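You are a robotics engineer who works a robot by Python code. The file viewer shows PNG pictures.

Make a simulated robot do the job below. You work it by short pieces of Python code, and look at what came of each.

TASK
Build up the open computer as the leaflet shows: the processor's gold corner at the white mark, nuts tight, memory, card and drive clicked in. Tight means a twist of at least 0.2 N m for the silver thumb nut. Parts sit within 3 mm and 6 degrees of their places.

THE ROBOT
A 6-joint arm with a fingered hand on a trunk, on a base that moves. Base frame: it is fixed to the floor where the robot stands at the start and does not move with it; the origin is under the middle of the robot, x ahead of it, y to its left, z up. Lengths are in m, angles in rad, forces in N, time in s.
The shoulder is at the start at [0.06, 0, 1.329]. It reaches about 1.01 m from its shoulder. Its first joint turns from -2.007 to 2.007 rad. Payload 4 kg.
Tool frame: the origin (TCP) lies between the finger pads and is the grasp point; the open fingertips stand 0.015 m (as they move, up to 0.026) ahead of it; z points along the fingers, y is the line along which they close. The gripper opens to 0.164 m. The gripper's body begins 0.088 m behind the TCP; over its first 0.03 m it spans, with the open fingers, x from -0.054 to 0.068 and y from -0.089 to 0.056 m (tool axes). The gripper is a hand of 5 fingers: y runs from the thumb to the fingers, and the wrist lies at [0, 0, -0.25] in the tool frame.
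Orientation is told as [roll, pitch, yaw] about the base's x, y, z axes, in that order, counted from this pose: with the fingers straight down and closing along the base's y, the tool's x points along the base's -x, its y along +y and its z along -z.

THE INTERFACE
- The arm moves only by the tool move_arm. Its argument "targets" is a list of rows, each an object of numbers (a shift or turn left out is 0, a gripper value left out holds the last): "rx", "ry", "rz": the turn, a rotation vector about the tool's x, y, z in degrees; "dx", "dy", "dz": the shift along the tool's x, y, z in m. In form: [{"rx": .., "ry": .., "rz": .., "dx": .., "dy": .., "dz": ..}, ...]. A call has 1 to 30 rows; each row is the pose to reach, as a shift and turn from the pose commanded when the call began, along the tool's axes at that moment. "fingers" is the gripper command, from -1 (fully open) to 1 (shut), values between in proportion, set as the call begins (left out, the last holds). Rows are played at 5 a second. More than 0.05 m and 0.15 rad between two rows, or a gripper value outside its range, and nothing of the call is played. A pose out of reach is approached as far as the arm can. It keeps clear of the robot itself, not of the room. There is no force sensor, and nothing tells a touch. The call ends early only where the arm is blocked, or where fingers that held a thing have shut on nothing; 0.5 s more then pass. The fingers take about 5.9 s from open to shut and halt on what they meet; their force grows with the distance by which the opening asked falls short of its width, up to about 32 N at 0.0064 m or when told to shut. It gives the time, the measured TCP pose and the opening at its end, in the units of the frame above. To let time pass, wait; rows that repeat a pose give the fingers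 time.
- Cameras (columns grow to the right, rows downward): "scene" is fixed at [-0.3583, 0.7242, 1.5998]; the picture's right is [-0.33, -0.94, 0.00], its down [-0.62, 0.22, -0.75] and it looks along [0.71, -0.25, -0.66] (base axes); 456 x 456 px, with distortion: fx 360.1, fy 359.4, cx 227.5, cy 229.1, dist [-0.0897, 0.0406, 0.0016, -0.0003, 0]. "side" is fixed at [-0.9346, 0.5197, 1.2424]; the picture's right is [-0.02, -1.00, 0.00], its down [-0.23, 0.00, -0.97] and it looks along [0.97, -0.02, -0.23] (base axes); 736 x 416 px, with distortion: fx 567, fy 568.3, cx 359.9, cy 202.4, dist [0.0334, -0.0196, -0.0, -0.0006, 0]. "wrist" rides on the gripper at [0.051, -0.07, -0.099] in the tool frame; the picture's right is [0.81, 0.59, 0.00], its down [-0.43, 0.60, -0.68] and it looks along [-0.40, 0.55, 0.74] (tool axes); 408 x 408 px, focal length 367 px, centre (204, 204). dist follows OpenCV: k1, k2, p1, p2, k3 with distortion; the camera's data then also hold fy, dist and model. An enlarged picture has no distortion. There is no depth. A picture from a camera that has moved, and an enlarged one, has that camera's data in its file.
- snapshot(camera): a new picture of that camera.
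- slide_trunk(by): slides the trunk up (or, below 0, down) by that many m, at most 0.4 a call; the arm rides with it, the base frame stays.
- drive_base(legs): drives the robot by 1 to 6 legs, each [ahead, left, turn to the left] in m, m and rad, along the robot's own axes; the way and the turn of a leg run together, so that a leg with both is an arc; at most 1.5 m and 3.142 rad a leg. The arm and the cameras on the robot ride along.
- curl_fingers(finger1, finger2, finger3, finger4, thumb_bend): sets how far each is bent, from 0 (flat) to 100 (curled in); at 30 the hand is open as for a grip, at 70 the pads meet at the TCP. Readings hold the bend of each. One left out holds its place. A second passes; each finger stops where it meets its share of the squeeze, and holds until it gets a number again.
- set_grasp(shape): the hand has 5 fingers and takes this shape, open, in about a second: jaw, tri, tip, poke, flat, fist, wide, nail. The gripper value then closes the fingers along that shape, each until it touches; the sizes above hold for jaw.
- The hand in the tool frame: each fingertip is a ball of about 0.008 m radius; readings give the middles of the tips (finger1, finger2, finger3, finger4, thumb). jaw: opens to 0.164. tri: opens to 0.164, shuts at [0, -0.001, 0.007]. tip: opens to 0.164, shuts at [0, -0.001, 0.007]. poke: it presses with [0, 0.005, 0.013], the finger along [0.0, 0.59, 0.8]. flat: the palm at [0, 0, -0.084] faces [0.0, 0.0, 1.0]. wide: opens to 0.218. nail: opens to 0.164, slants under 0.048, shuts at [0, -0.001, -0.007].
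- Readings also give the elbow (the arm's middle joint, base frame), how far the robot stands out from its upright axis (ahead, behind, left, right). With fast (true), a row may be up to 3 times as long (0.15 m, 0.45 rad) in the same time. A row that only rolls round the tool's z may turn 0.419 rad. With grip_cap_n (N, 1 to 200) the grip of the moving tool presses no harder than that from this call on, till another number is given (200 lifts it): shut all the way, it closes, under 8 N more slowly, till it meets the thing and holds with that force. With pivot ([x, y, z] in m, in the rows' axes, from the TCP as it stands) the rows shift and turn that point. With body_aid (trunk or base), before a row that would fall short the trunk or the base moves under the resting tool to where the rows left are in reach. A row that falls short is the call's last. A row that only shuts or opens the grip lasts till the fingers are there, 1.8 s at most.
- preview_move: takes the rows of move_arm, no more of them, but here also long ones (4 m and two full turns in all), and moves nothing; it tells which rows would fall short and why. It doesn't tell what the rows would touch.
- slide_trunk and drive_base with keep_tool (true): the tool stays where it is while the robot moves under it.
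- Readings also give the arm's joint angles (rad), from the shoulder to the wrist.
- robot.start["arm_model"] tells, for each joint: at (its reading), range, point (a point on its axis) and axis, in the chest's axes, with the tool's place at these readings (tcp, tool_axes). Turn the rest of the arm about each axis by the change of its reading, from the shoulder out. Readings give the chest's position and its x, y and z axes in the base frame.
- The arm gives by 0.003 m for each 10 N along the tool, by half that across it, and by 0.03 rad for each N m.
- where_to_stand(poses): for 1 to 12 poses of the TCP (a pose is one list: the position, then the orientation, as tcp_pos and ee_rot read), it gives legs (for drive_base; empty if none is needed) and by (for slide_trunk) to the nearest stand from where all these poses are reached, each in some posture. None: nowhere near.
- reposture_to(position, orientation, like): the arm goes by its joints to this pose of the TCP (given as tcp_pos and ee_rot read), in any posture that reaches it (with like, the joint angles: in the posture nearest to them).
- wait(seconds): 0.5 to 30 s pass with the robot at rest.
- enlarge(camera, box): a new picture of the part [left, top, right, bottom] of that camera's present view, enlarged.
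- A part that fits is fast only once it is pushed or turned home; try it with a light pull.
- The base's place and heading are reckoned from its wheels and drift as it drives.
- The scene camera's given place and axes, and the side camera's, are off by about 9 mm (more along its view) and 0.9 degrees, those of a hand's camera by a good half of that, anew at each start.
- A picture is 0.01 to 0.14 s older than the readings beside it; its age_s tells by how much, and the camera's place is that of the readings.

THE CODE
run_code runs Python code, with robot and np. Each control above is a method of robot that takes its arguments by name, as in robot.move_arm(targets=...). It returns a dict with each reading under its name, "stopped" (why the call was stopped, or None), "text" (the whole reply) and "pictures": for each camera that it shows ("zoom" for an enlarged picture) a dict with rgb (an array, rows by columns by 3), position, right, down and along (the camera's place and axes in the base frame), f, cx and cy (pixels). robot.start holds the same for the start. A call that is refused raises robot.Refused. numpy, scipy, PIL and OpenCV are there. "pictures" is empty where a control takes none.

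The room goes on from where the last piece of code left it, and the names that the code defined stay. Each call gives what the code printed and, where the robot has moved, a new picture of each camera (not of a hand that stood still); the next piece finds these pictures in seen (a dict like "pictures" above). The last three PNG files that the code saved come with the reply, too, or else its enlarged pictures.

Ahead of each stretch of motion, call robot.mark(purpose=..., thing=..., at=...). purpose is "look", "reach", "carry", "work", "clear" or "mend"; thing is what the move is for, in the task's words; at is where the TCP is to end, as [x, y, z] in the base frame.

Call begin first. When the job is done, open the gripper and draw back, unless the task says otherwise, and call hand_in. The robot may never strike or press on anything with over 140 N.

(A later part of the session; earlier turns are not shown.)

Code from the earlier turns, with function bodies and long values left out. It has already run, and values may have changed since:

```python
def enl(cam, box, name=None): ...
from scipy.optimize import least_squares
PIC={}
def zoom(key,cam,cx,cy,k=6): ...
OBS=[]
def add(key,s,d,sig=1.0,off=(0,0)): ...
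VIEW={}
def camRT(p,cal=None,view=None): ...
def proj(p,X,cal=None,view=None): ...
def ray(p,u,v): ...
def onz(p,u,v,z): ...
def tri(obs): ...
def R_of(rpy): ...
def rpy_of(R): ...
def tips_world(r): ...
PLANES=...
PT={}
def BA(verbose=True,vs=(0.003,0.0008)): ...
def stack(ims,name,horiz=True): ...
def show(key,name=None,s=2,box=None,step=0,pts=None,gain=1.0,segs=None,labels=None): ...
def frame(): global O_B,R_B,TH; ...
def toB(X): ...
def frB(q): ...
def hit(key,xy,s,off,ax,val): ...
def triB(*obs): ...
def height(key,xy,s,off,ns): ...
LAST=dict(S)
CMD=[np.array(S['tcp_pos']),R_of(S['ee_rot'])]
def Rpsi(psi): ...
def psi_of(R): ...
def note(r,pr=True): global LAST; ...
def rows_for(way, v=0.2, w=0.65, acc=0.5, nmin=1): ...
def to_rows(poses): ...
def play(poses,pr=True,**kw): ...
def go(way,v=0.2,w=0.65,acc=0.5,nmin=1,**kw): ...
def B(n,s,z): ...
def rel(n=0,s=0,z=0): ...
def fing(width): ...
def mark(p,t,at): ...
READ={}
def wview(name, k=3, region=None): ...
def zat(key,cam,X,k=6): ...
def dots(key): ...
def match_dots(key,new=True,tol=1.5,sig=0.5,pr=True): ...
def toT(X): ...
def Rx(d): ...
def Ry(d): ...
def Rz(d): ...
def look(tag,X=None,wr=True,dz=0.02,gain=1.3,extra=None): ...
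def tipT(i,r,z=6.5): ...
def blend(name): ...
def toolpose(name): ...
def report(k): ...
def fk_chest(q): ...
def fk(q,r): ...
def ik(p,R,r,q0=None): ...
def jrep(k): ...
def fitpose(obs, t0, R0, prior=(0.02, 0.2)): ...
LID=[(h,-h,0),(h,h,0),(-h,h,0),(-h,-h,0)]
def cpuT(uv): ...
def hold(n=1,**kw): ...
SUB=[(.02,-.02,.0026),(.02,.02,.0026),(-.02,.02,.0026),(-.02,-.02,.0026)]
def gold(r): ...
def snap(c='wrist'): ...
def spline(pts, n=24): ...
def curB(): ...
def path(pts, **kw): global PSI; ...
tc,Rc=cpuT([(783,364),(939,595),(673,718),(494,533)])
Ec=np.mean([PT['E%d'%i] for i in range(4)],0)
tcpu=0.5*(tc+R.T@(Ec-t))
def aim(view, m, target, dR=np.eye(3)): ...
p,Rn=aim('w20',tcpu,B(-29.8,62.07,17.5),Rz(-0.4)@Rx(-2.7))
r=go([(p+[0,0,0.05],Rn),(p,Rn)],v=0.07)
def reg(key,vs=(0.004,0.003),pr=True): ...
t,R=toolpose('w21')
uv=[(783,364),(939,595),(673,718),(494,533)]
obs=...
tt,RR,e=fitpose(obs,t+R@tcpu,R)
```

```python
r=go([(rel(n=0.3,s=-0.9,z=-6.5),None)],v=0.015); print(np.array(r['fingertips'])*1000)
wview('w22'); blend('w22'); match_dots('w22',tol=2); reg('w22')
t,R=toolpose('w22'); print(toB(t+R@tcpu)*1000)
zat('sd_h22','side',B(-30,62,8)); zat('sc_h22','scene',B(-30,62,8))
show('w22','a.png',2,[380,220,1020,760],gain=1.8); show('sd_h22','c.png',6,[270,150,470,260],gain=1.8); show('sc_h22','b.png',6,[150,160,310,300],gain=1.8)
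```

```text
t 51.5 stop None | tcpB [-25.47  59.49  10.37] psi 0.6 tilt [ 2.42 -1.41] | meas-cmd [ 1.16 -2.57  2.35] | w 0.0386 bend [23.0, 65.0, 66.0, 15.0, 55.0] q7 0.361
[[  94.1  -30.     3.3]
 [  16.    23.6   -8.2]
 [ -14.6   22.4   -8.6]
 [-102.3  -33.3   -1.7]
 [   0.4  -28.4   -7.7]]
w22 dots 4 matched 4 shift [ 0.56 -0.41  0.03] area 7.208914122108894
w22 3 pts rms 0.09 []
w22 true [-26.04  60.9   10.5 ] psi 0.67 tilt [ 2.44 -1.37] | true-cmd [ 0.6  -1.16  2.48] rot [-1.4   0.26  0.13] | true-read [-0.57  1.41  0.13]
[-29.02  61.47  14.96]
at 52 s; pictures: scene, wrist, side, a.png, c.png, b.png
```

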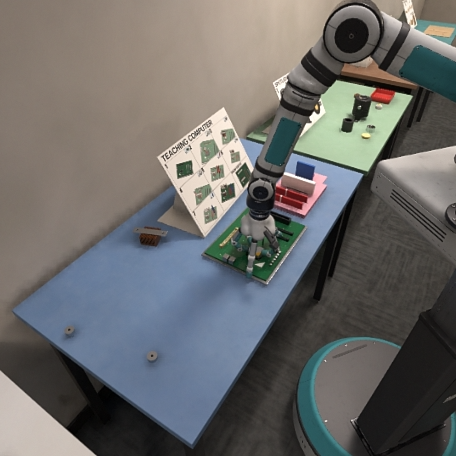

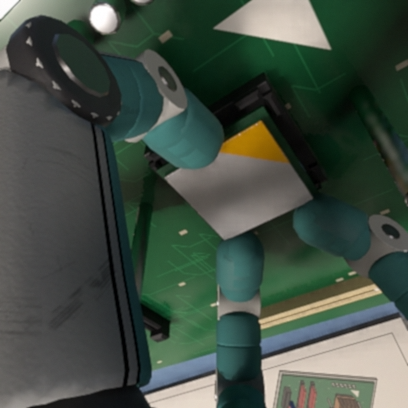

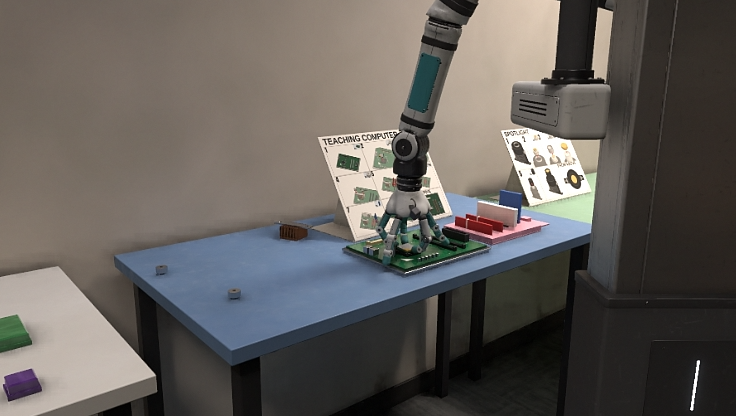

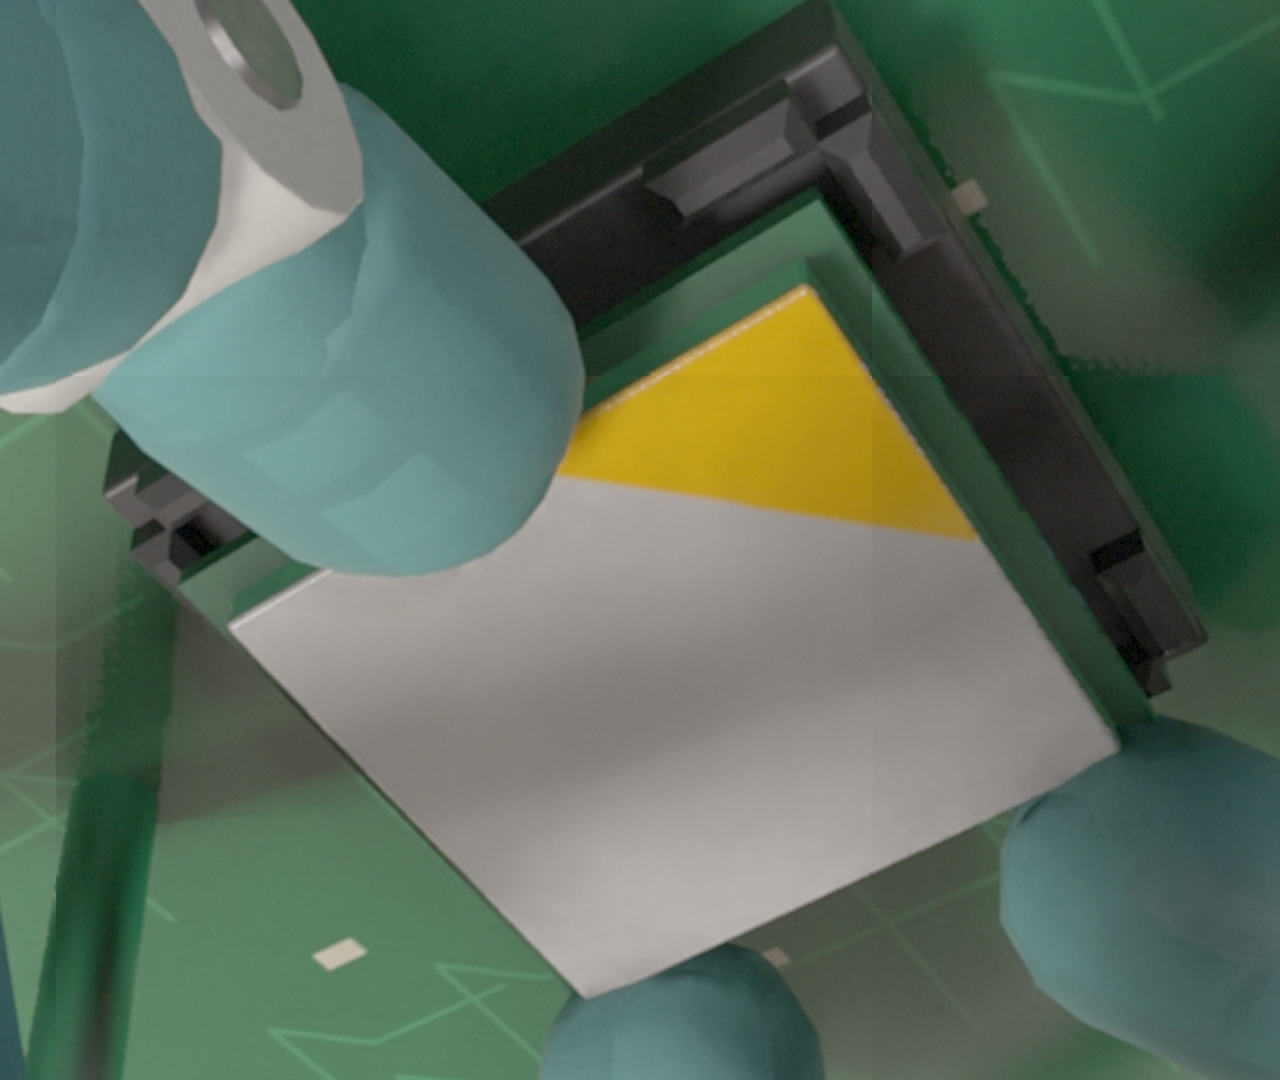

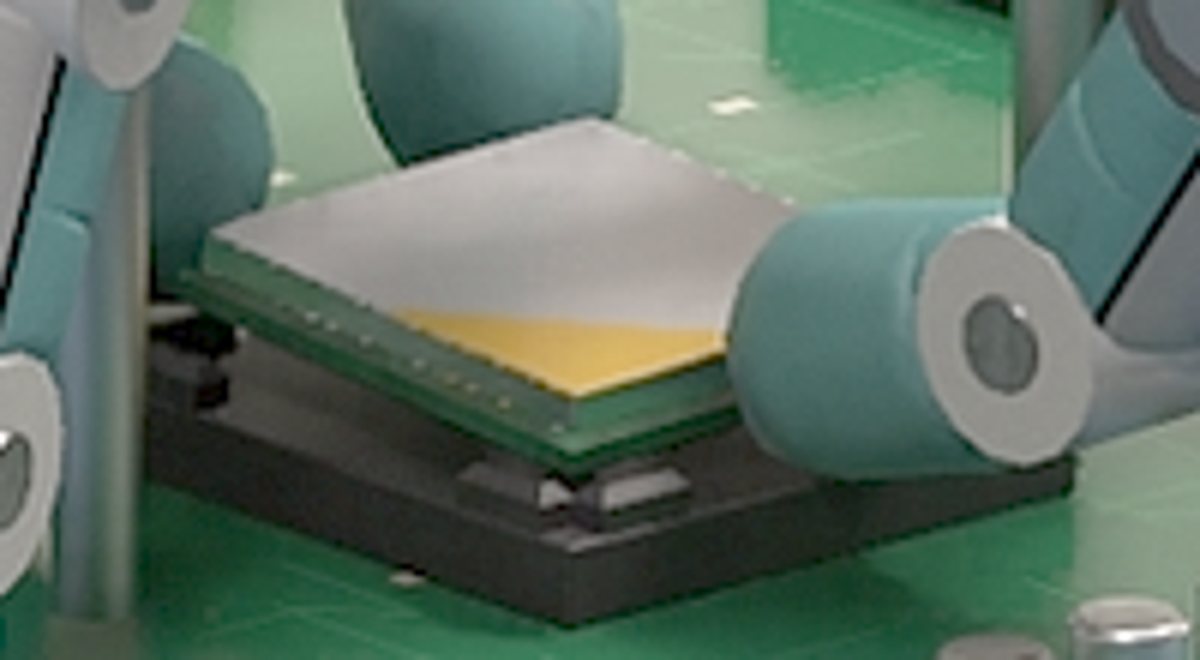

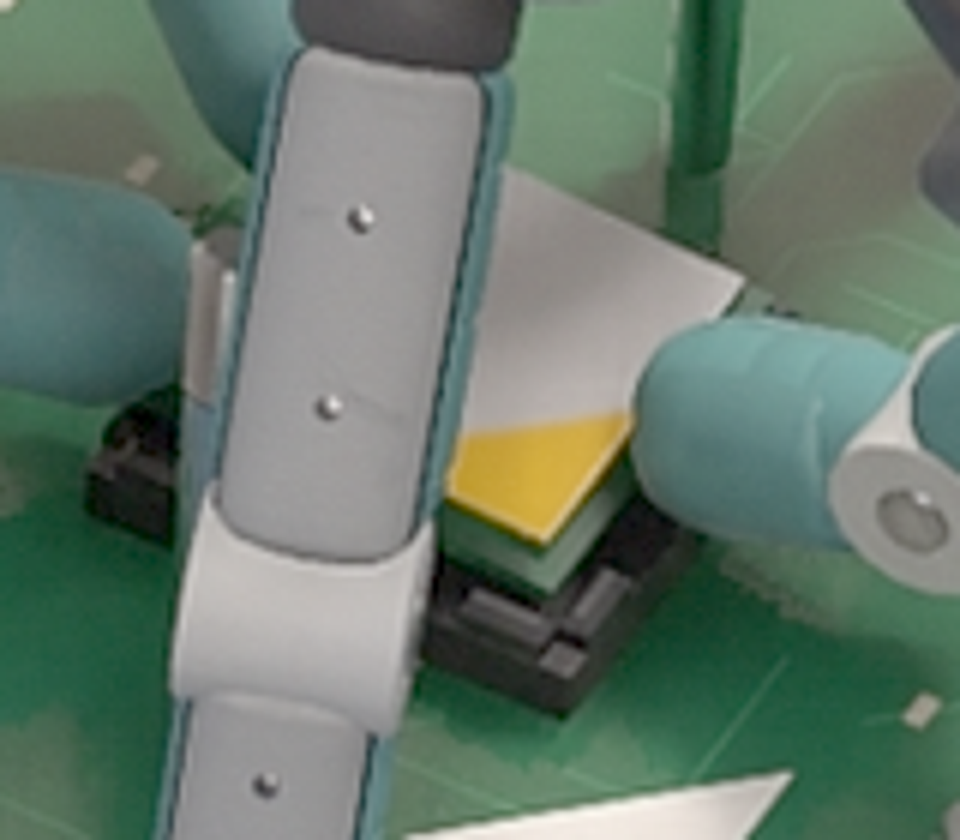

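```python
def px(xy,s,off): return (xy[0]/s+off[0],xy[1]/s+off[1])
add('w22',2,dict(S0=(835,48),S1=(1208,640),S3=(103,496)),1.5,off=(380,220)); reg('w22')
t,R=toolpose('w22'); print(toB(t+R@tcpu)*1000)
obs=[('w22',m,u,1.5) for m,u in zip(LID,uv)]+[('sd_h22',LID[i],px(xy,6,(270,150)),.5) for i,xy in [(0,(575,399)),(1,(207,235)),(2,(597,117))]]+[('sc_h22',LID[i],px(xy,6,(150,160)),.5) for i,xy in [(0,(543,546)),(3,(745,281))]]
tt,RR,e=fitpose(obs,t+R@tcpu,R); print(toB(tt)*1000,psi_of(RR),np.degrees(RR[:,2]@R_B),e)
for m in SUB: print(toB(tt+RR@(np.array(m)+[0,0,.0016]))*1000)
```

```text
w22 6 pts rms 0.76 []
w22 true [-25.81  60.77  10.15] psi 0.64 tilt [ 2.52 -1.42] | true-cmd [ 0.83 -1.28  2.13] rot [-1.45  0.18  0.1 ] | true-read [-0.34  1.29 -0.22]
[-28.79  61.35  14.61]
[-29.1   61.49  15.13] -0.18160563450458203 [  3.54  -2.06 -57.15] [ 0.37 -0.96  0.11  1.19 -0.28  1.41 -1.55  0.07 -0.53 -0.17 -1.04  0.7  -1.18  1.43  0.67 -0.3   0.94  0.07]
[-48.69  81.39   8.99]
[-8.77 81.27 11.47]
[-8.98 41.29 12.9 ]
[-48.91  41.42  10.42]
at 52 s; pictures: none, as the robot has not moved
```

```python
r=go([(rel(n=-0.4,s=0.3,z=-1.0),None)],v=0.01)
mark('clear','processor',B(-27,62,100))
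r=hold(1,fingers=fing(0.0425)); print(np.array(r['fingertips'])*1000)
def socklook(tag):
    wview('w'+tag); blend('w'+tag)
    zat('sd_h'+tag,'side',B(-30,62,8)); zat('sc_h'+tag,'scene',B(-30,62,8))
    show('w'+tag,'a.png',2,[380,220,1020,760],gain=1.8); show('sd_h'+tag,'c.png',6,[270,150,470,260],gain=1.8); show('sc_h'+tag,'b.png',6,[150,160,310,300],gain=1.8)
socklook('23')
```

```text
t 52.1 stop None | tcpB [-25.89  59.44   9.87] psi 0.8 tilt [ 2.43 -1.63] | meas-cmd [ 1.14 -2.92  2.85] | w 0.0383 bend [23.0, 65.0, 66.0, 15.0, 55.0] q7 0.377
t 53.2 stop None | tcpB [-26.64  59.14   9.17] psi 0.7 tilt [ 2.47 -0.94] | meas-cmd [ 0.4  -3.22  2.15] | w 0.0415 bend [23.0, 64.0, 65.0, 12.0, 54.0] q7 0.328
[[  94.1  -30.     3.3]
 [  16.9   24.    -7.3]
 [ -16.7   23.7   -7.8]
 [-104.1  -34.2   -4.4]
 [   0.   -29.9   -6.8]]
at 53 s; pictures: scene, wrist, side, a.png, c.png, b.png
```

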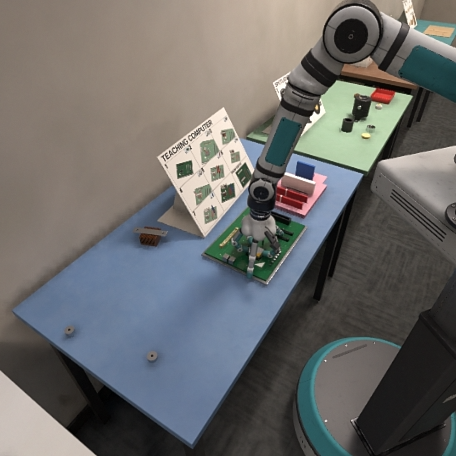

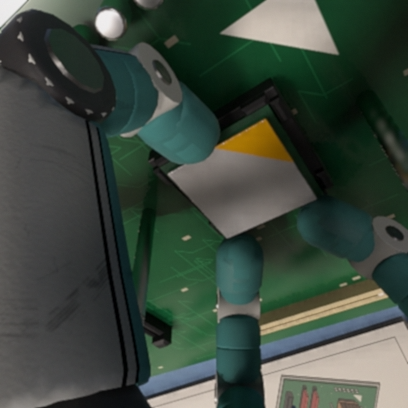

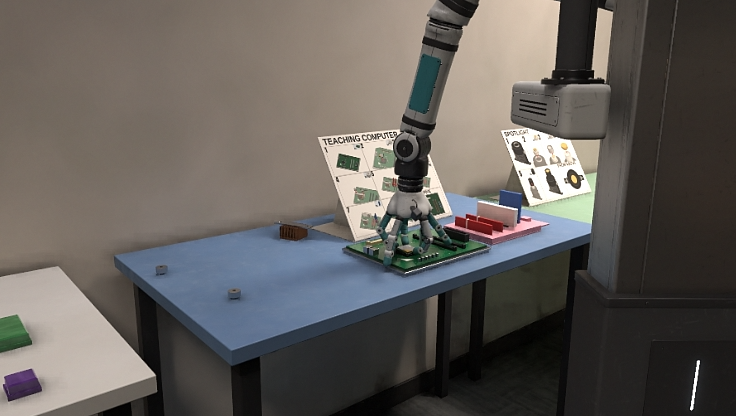

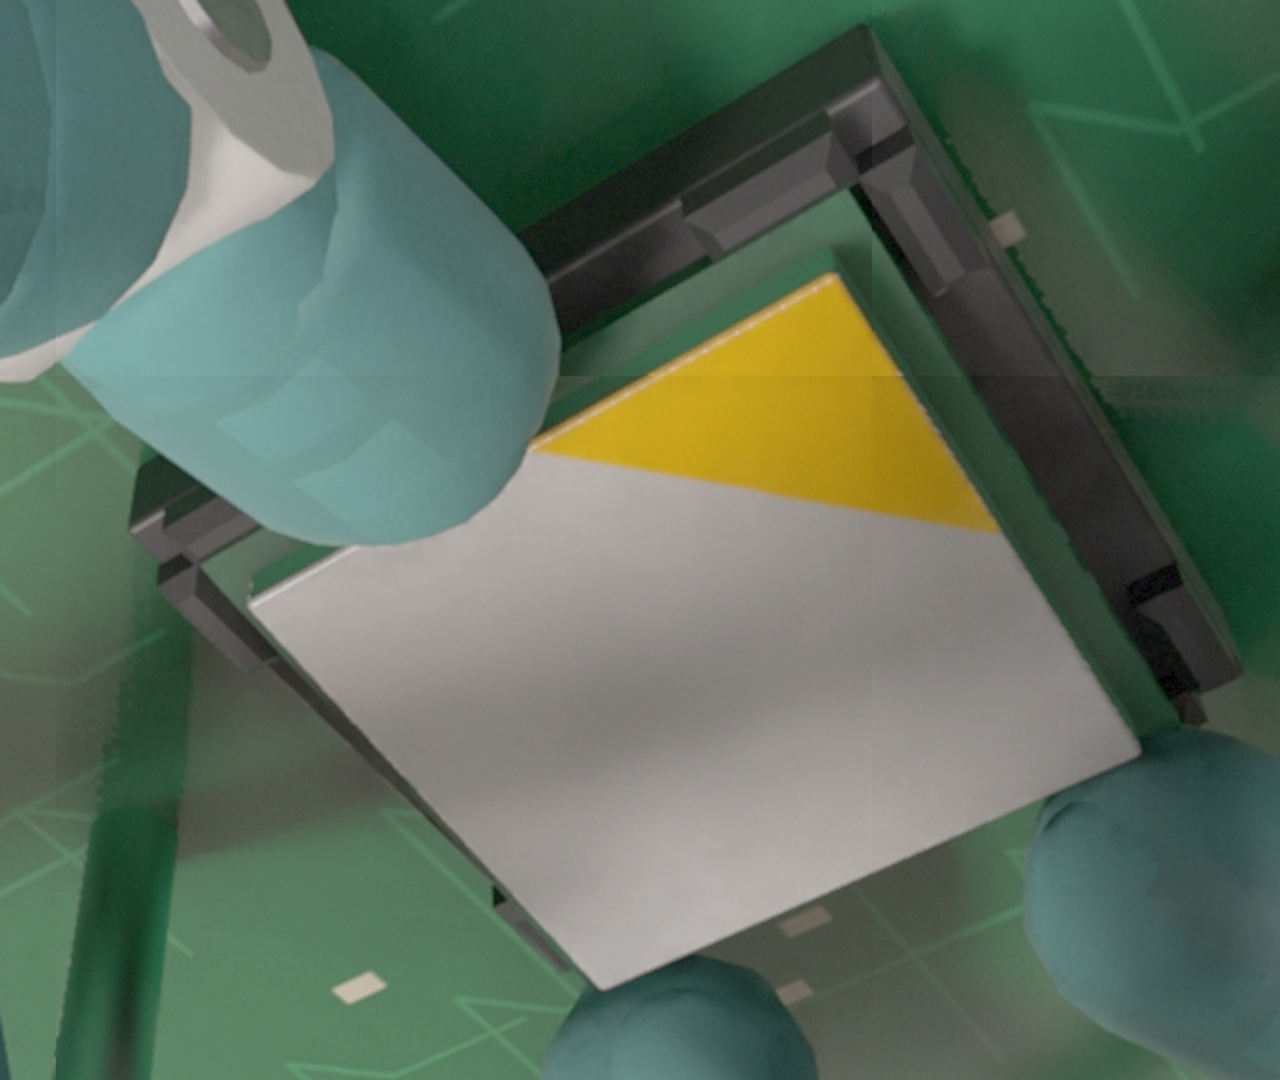

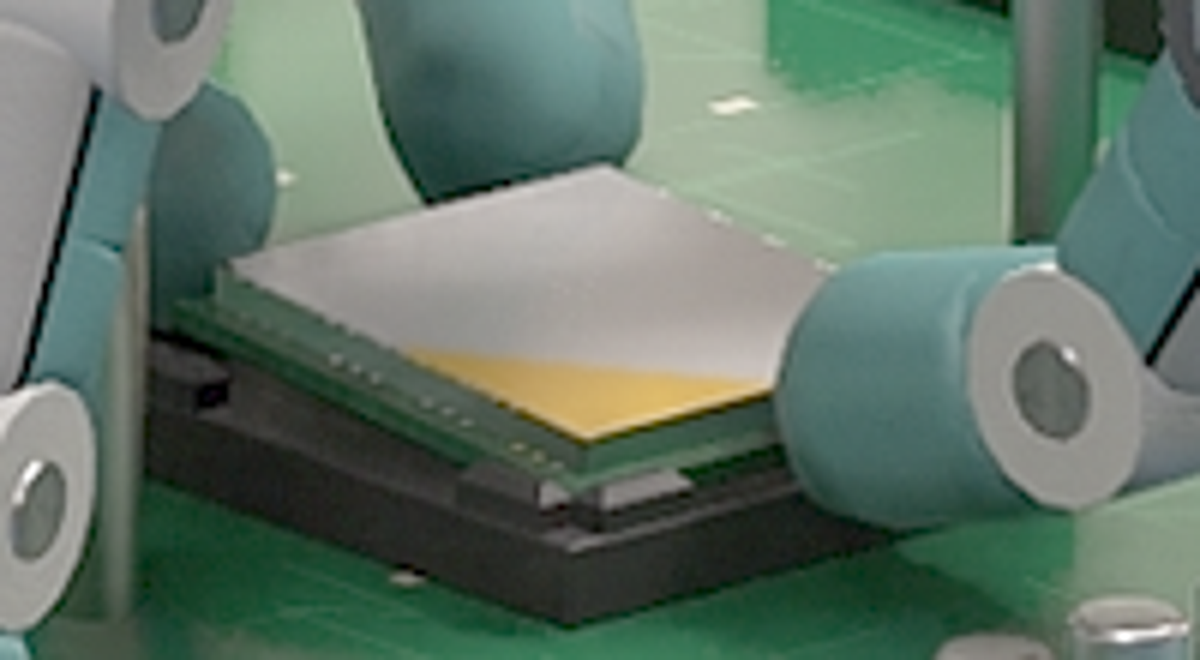

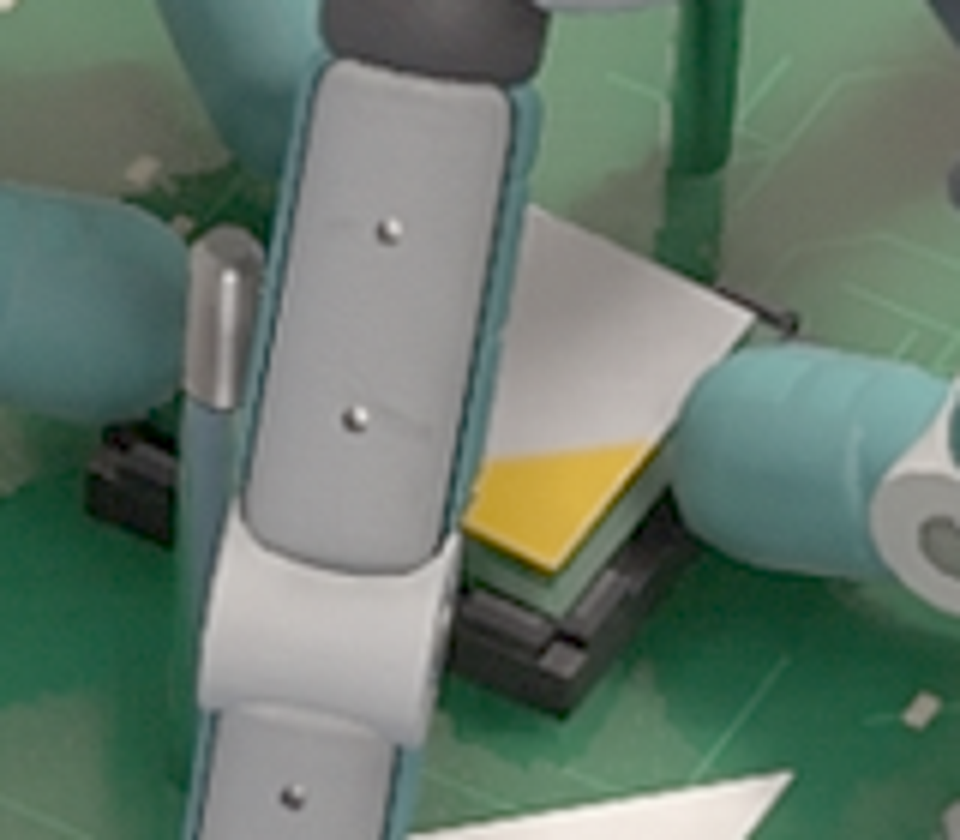

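```python
r=hold(1,fingers=fing(0.047)); print(np.array(r['fingertips'])*1000)
socklook('24')
```

```text
t 54.2 stop None | tcpB [-27.12  58.37   9.27] psi 1.0 tilt [ 2.31 -1.28] | meas-cmd [-0.08 -3.99  2.25] | w 0.0482 bend [23.0, 63.0, 63.0, 13.0, 52.0] q7 0.351
[[  94.1  -30.     3.3]
 [  17.9   26.2   -7.6]
 [ -18.4   26.2   -8.3]
 [-103.5  -34.4   -2.4]
 [   0.4  -31.3   -7.3]]
at 54 s; pictures: scene, wrist, side, a.png, c.png, b.png
```

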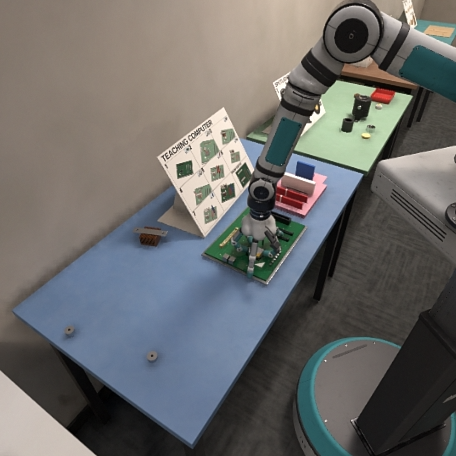

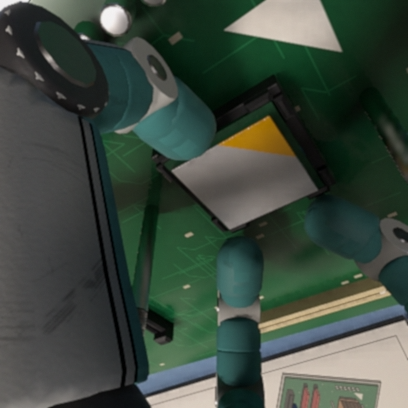

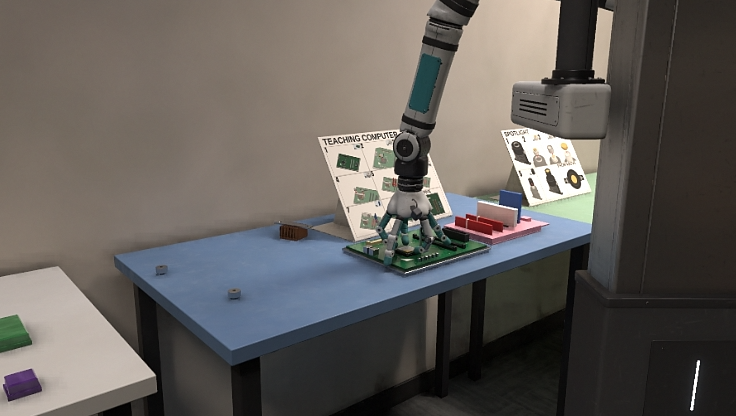

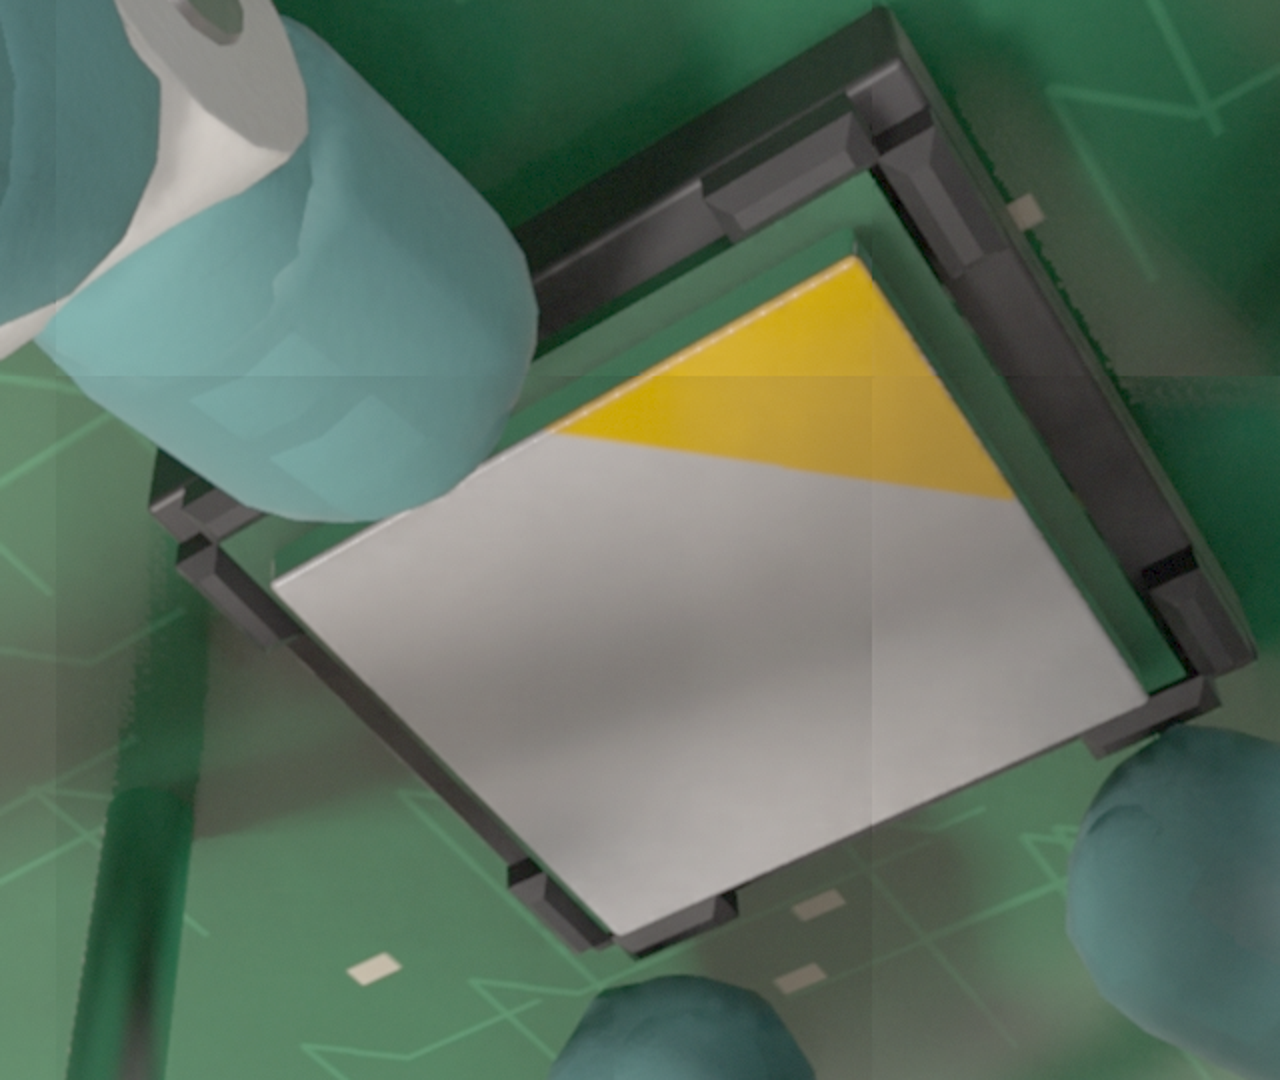

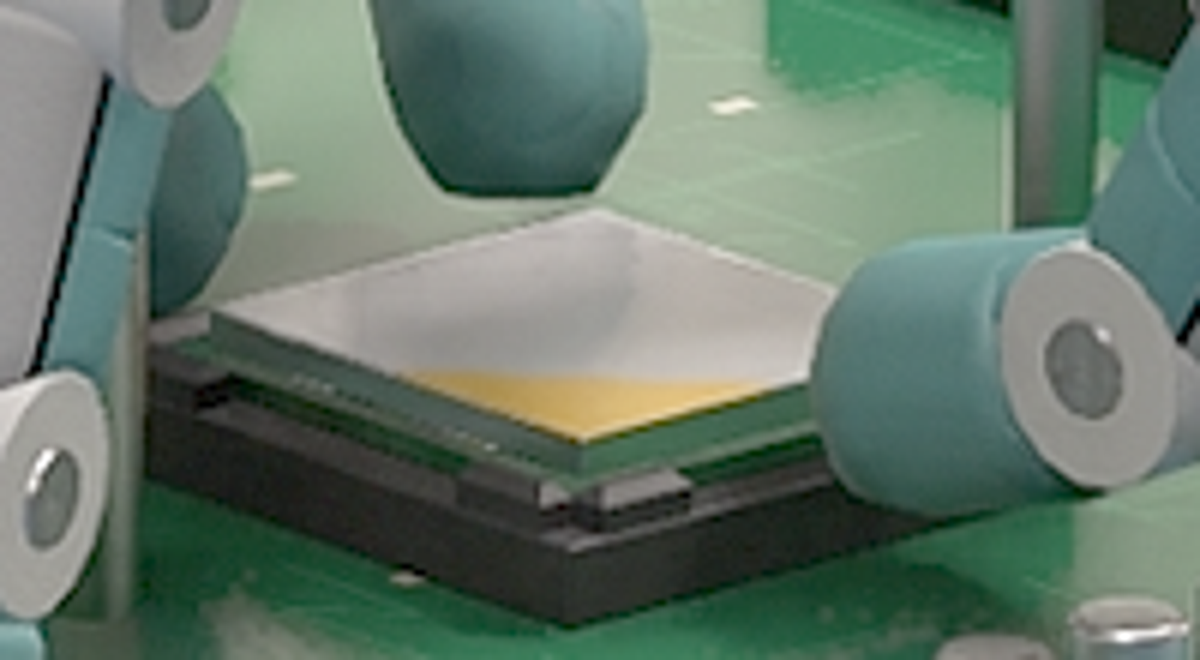

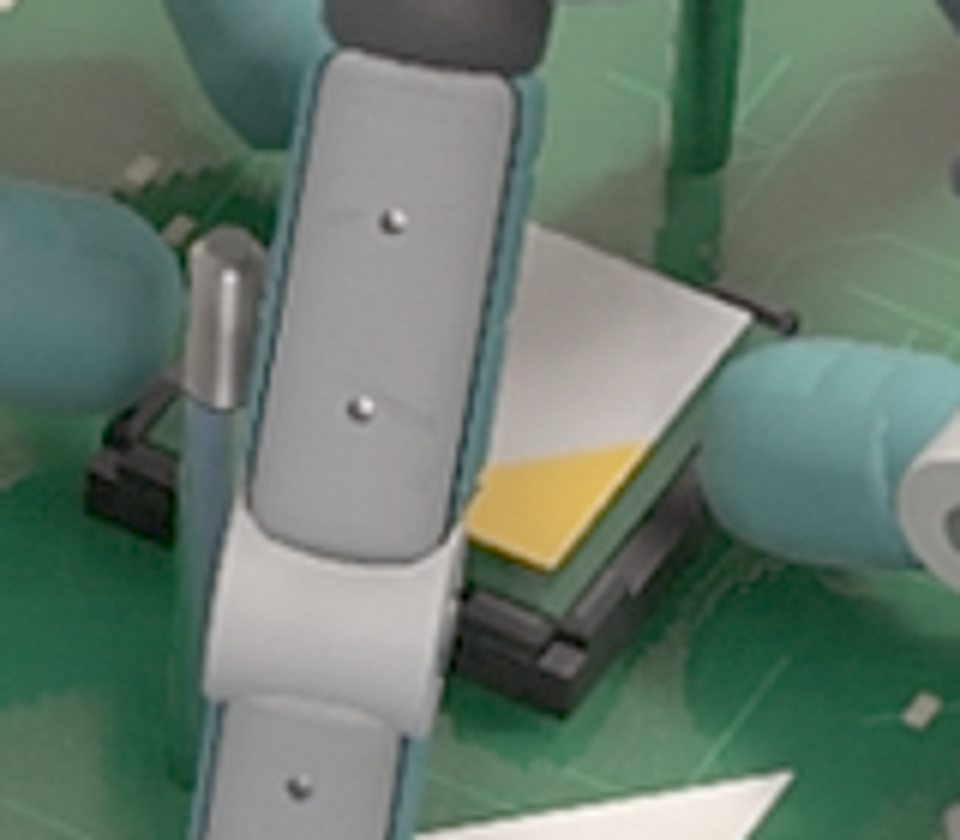

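```python
mark('clear','processor',B(0,90,120))
r=go([(rel(n=-1.0,z=4),None),(rel(n=-1.0,z=20),None),(B(-27,62,85),Rpsi(0)),(B(-20,70,110),Rpsi(0)),(B(0,90,120),Rpsi(-8))],v=0.1); PSI=-8
tg=B(-420,160,0)[:2]; th=TH
M=np.array([[np.sin(th),-(1-np.cos(th))],[1-np.cos(th),np.sin(th)]])/th; v=np.linalg.solve(M,tg); print(tg,v,th)
wview('w25'); blend('w25'); match_dots('w25',tol=2)
mark('reach','cooler',B(297,170,14))
r=note(robot.drive_base(legs=[[float(v[0]),float(v[1]),float(th)]],keep_tool=True)); print(r['text'])
```

```text
t 56.6 stop None | tcpB [  0.57  88.87 120.17] psi -7.8 tilt [-0.23 -0.03] | meas-cmd [ 0.57 -1.13  0.17] | w 0.0484 bend [0.0, 63.0, 63.0, 0.0, 52.0] q7 0.407
[-0.01  0.22] [0.07 0.22] 0.6690565416627301
w25 dots 14 matched 14 shift [-0.97 -0.13  0.04] area 7.589857173495432
t 62.5 stop None | tcpB [ -1.79  84.11 120.27] psi -7.9 tilt [0. 0.] | meas-cmd [-1.79 -5.89  0.27] | w 0.0484 bend [0.0, 63.0, 63.0, 0.0, 52.0] q7 -0.07
clock: 62.5
tcp_pos: [0.3701, 0.4221, 0.9363]
ee_rot: [0.0, 0.0, -1.039]
grip_width: 0.0484
shape: nail
bend: [0.0, 63.0, 63.0, 0.0, 52.0]
fingertips: [[0.1098, -0.0358, -0.009], [0.0179, 0.026, -0.0078], [-0.0184, 0.0262, -0.0083], [-0.1131, -0.0379, -0.0107], [0.0001, -0.0306, -0.0078]]
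joint angles: [0.199, 0.686, 0.0, 2.274, 0.009, 0.182, -0.07]
elbow: [0.2695, 0.3687, 1.5754]
trunk travel left (down, up): [-0.857, 0.133]
robot x, y, heading: [-0.0008, 0.2169, 0.669]
stands out: [0.497, 0.33, 0.308, 0.308]
chest position: [-0.0019, 0.2183, 1.3284]
chest axes: [[0.7834, 0.6216, -0.0016], [-0.6216, 0.7834, -0.0005], [0.0009, 0.0014, 1.0]]
at 63 s; pictures: scene, wrist, side, 348_zoom.png, 349_zoom.png, 350_zoom.png
```

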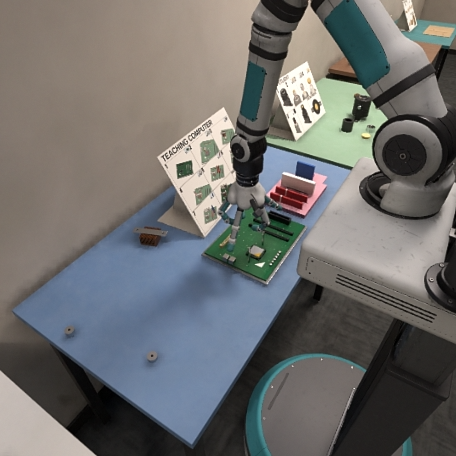

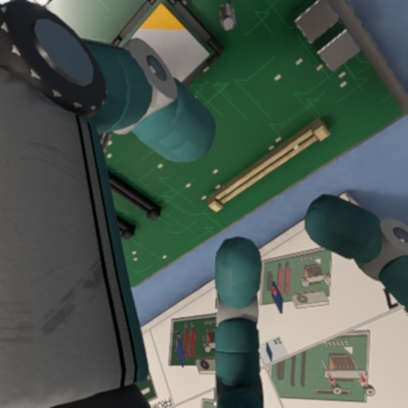

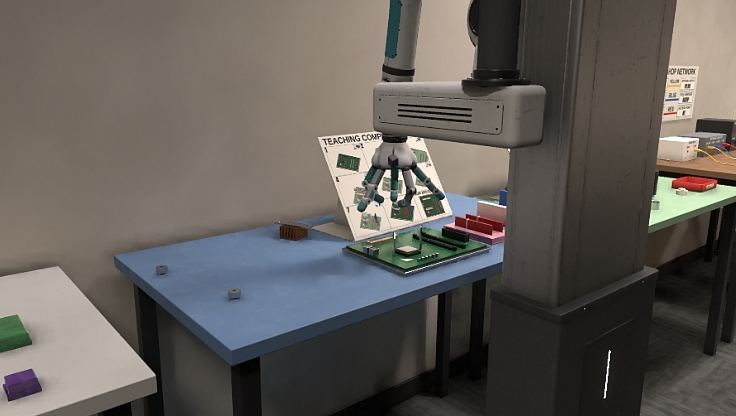

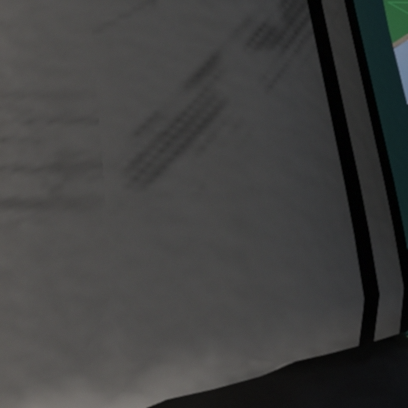

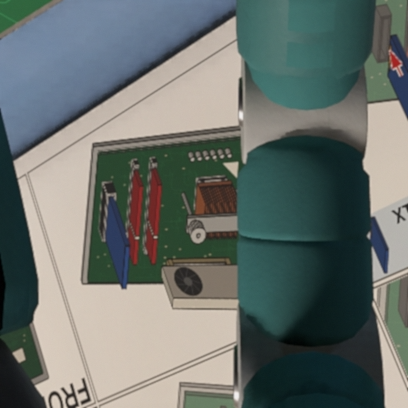

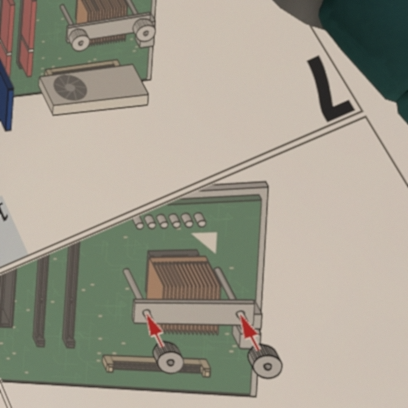

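```python
reg('w25'); jrep('w25')
CMD[0]=np.array(LAST['tcp_pos']); CMD[1]=R_of(LAST['ee_rot'])
wview('w26'); blend('w26'); match_dots('w26',tol=2); reg('w26',vs=(0.01,0.01)); jrep('w26')
print('robot',toB(LAST['chest position'])*1000)
def pose6(n,s,z,psi): return [float(a) for a in list(B(n,s,z))+list(rpy_of(Rpsi(psi)))]
for nm,p in [('cooler',(297,170,14,-68)),('N2',(240,554,0,30)),('N2hi',(240,554,80,30)),('drive',(0,-375,75,-90)),('drivehi',(0,-375,170,-90)),('P1',(-30,106,70,0))]:
    print(nm,robot.where_to_stand(poses=[pose6(*p)])['text'].replace('\n',' '), '|', robot.preview_move(targets=to_rows([(B(*p[:3]),Rpsi(p[3]))]))['text'].split('\n')[0])
show('w26','a.png',1,gain=1.3)
```

```text
w25 13 pts rms 0.12 []
w25 true [ -0.64  89.33 119.87] psi -7.82 tilt [-0.25 -0.04] | true-cmd [-0.64 -0.67 -0.13] rot [-0.04  0.25  0.18] | true-read [-1.21  0.46 -0.3 ]
w25 q [-0.94  0.88  0.    1.76  0.    0.5   0.41] | q-ik(cmd) mrad [ 0.68 -2.66  0.    1.18 -0.28  5.46 -3.39] | true-fk [ 0.23 -0.03 -1.26] [0.03 0.03 0.01] chest [0.0011, 0.0042, 1.3283]
w26 dots 15 matched 15 shift [0.1  0.17 0.03] area 7.599400137953645
w26 14 pts rms 0.14 []
w26 true [ -1.52  84.15 119.18] psi -8.21 tilt [0.01 0.06] | true-cmd [ 0.27  0.04 -1.08] rot [ 0.06 -0.01 -0.34] | true-read [ 0.27  0.04 -1.08]
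w26 q [ 0.2   0.69  0.    2.27  0.01  0.18 -0.07] | q-ik(cmd) mrad [  4.14  -1.45   0.     4.8    8.01  -2.71 -13.1 ] | true-fk [ 2.29  0.82 -1.08] [-0.03 -0.03 -0.4 ] chest [-0.0019, 0.2183, 1.3284]
robot [-420.    154.98  512.37]
cooler legs: [[0.075, 0.0, 0.0]] by: -0.1 | every row is in reach
N2 legs: [[0.225, 0.0, 0.0]] by: 0.0 | would fall short: row 1 (row 1: the arm is stretched; short by 0.006 m and 0.0 rad; the last pose is in reach with the trunk moved by -0.05 m; with body_aid the robot looks for a place from which the rows are in reach)
N2hi legs: [[0.15, 0.0, 0.0]] by: -0.1 | every row is in reach
drive legs: [[0.0, -0.075, 0.0]] by: 0.0 | every row is in reach
drivehi legs: [[0.0, -0.075, 0.0]] by: 0.0 | every row is in reach
P1 legs: [] by: 0.0 | every row is in reach
at 63 s; pictures: scene, wrist, side, a.png
```

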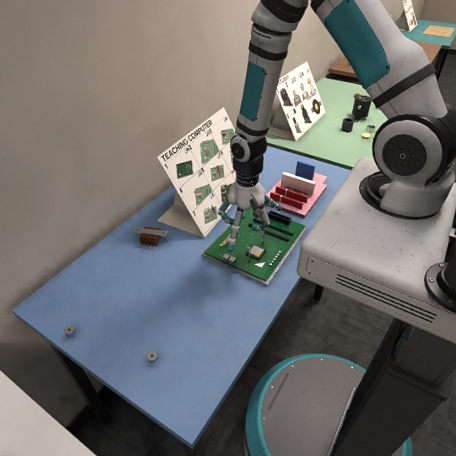

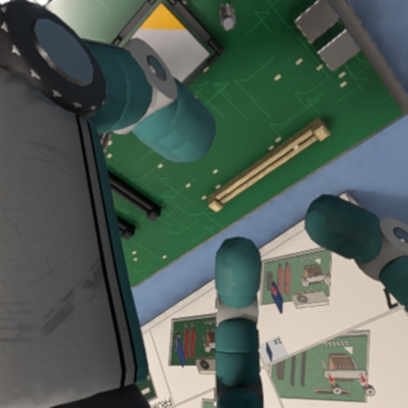

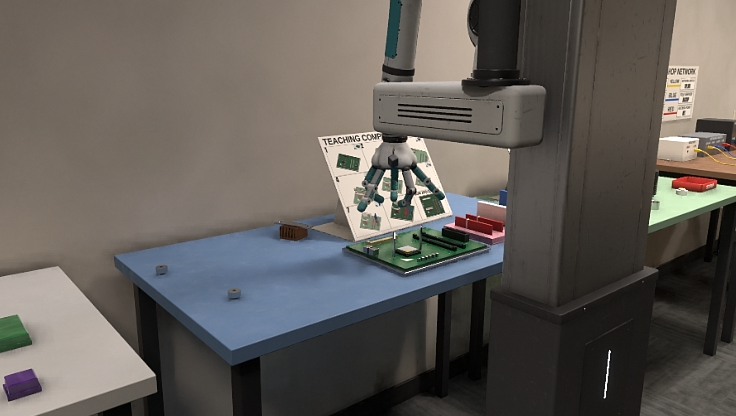

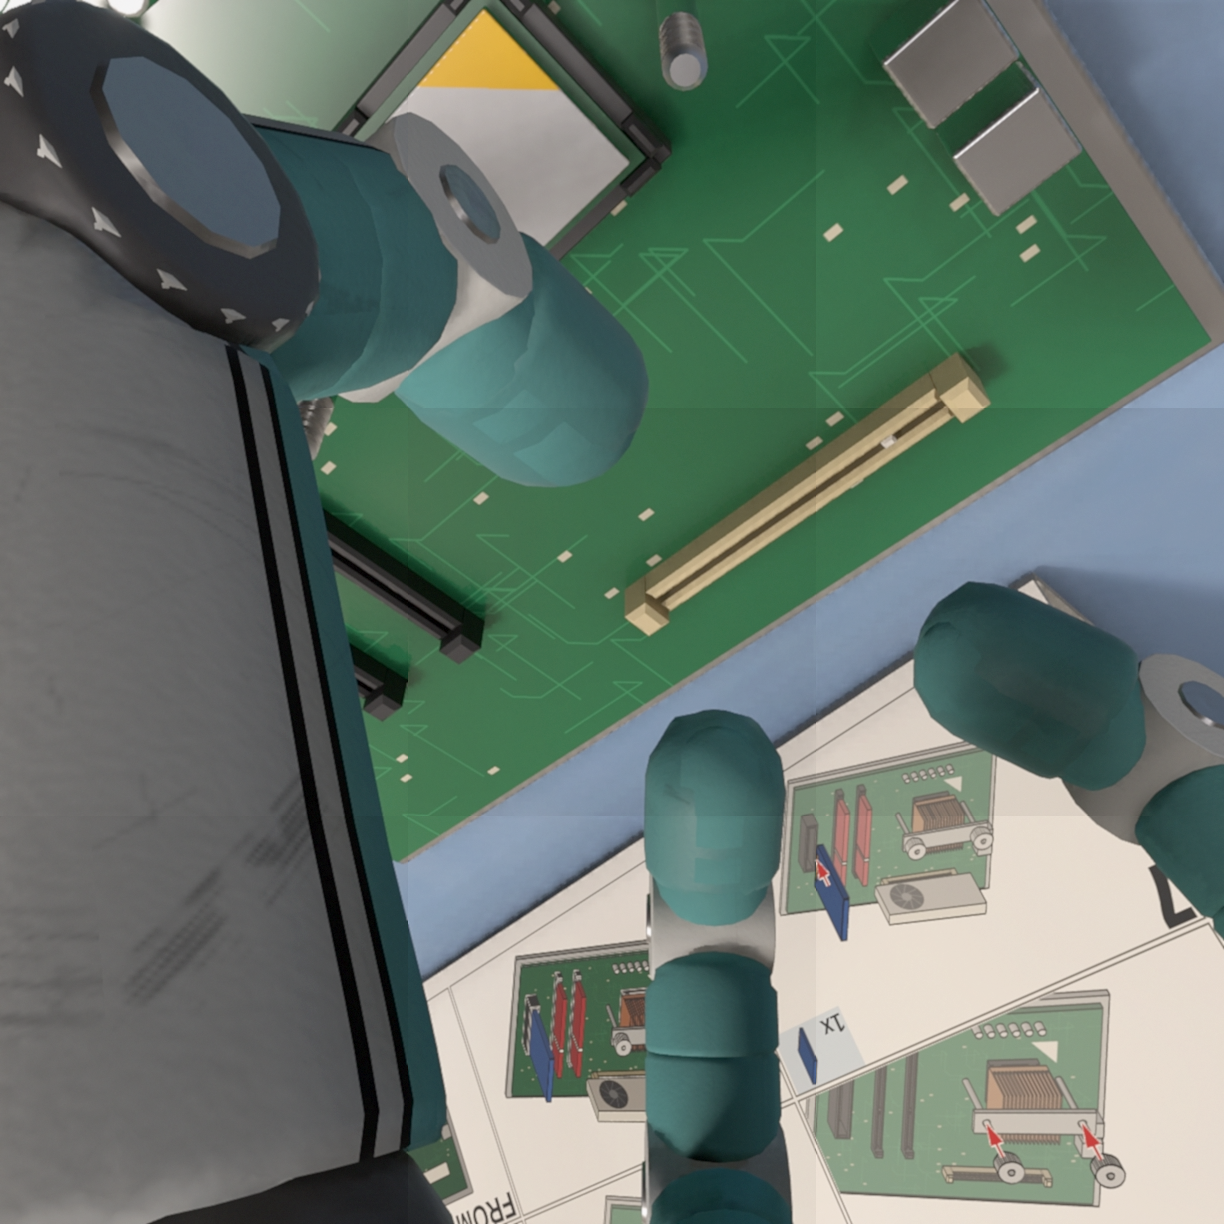

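```python
ODO_R=Rz(-0.4); ODO_T=np.array(LAST['tcp_pos'])+R_B@[0.0007,0.0003,0]-ODO_R@np.array(LAST['tcp_pos'])
def odo(r):
    r=dict(r)
    if 'tcp_pos' in r and not r.get('odo'):
        r['odo']=True; r['tcp_pos']=ODO_R@r['tcp_pos']+ODO_T; r['ee_rot']=rpy_of(ODO_R@R_of(r['ee_rot']))
        r['chest position']=ODO_R@r['chest position']+ODO_T; r['chest axes']=np.array(r['chest axes'])@ODO_R.T
    return r
_note=note; _wview=wview
def note(r,pr=True): return _note(odo(r),pr)
def wview(name,k=3):
    q=_wview(name,k); q['position']=ODO_R@q['position']+ODO_T
    for a in ['right','down','along']: q[a]=ODO_R@q[a]
    blend(name); return q
LAST=odo(LAST)
t,R=toolpose('w26'); CMD[0]=t.copy(); CMD[1]=R.copy(); PSI=psi_of(R)
mark('reach','cooler',B(298,170,14))
note(robot.set_grasp(shape='tri'))
r=path([(120,182,150,-40),(296,178,150,-68.2)],v=0.14,acc=0.7,fingers=fing(0.078),grip_cap_n=200)
z0=LAST['chest position'][2]
r=robot.slide_trunk(by=-0.08); CMD[0]=CMD[0]+[0,0,-0.08]; note(r); print(LAST['chest position'][2]-z0)
look('27',X=B(297,173,50))
```

```text
t 63.4 stop None | tcpB [ -1.43  84.3  120.47] psi -8.3 tilt [0. 0.] | meas-cmd [0.09 0.15 1.28] | w 0.1563 bend [0.0, 31.0, 30.0, 0.0, 32.0] q7 -0.068
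t 67.3 stop None | tcpB [296.73 177.93 150.57] psi -68.4 tilt [ 0.15 -0.06] | meas-cmd [ 0.73 -0.07  0.57] | w 0.0772 bend [0.0, 51.0, 51.0, 0.0, 51.0] q7 1.227
t 68.8 stop None | tcpB [295.46 177.79  71.17] psi -68.4 tilt [0.11 0.04] | meas-cmd [-0.54 -0.21  1.17] | w 0.0772 bend [0.0, 51.0, 51.0, 0.0, 51.0] q7 1.225
-0.07999999999999985
at 69 s; pictures: scene, wrist, side, a.png, b.png, c.png
```

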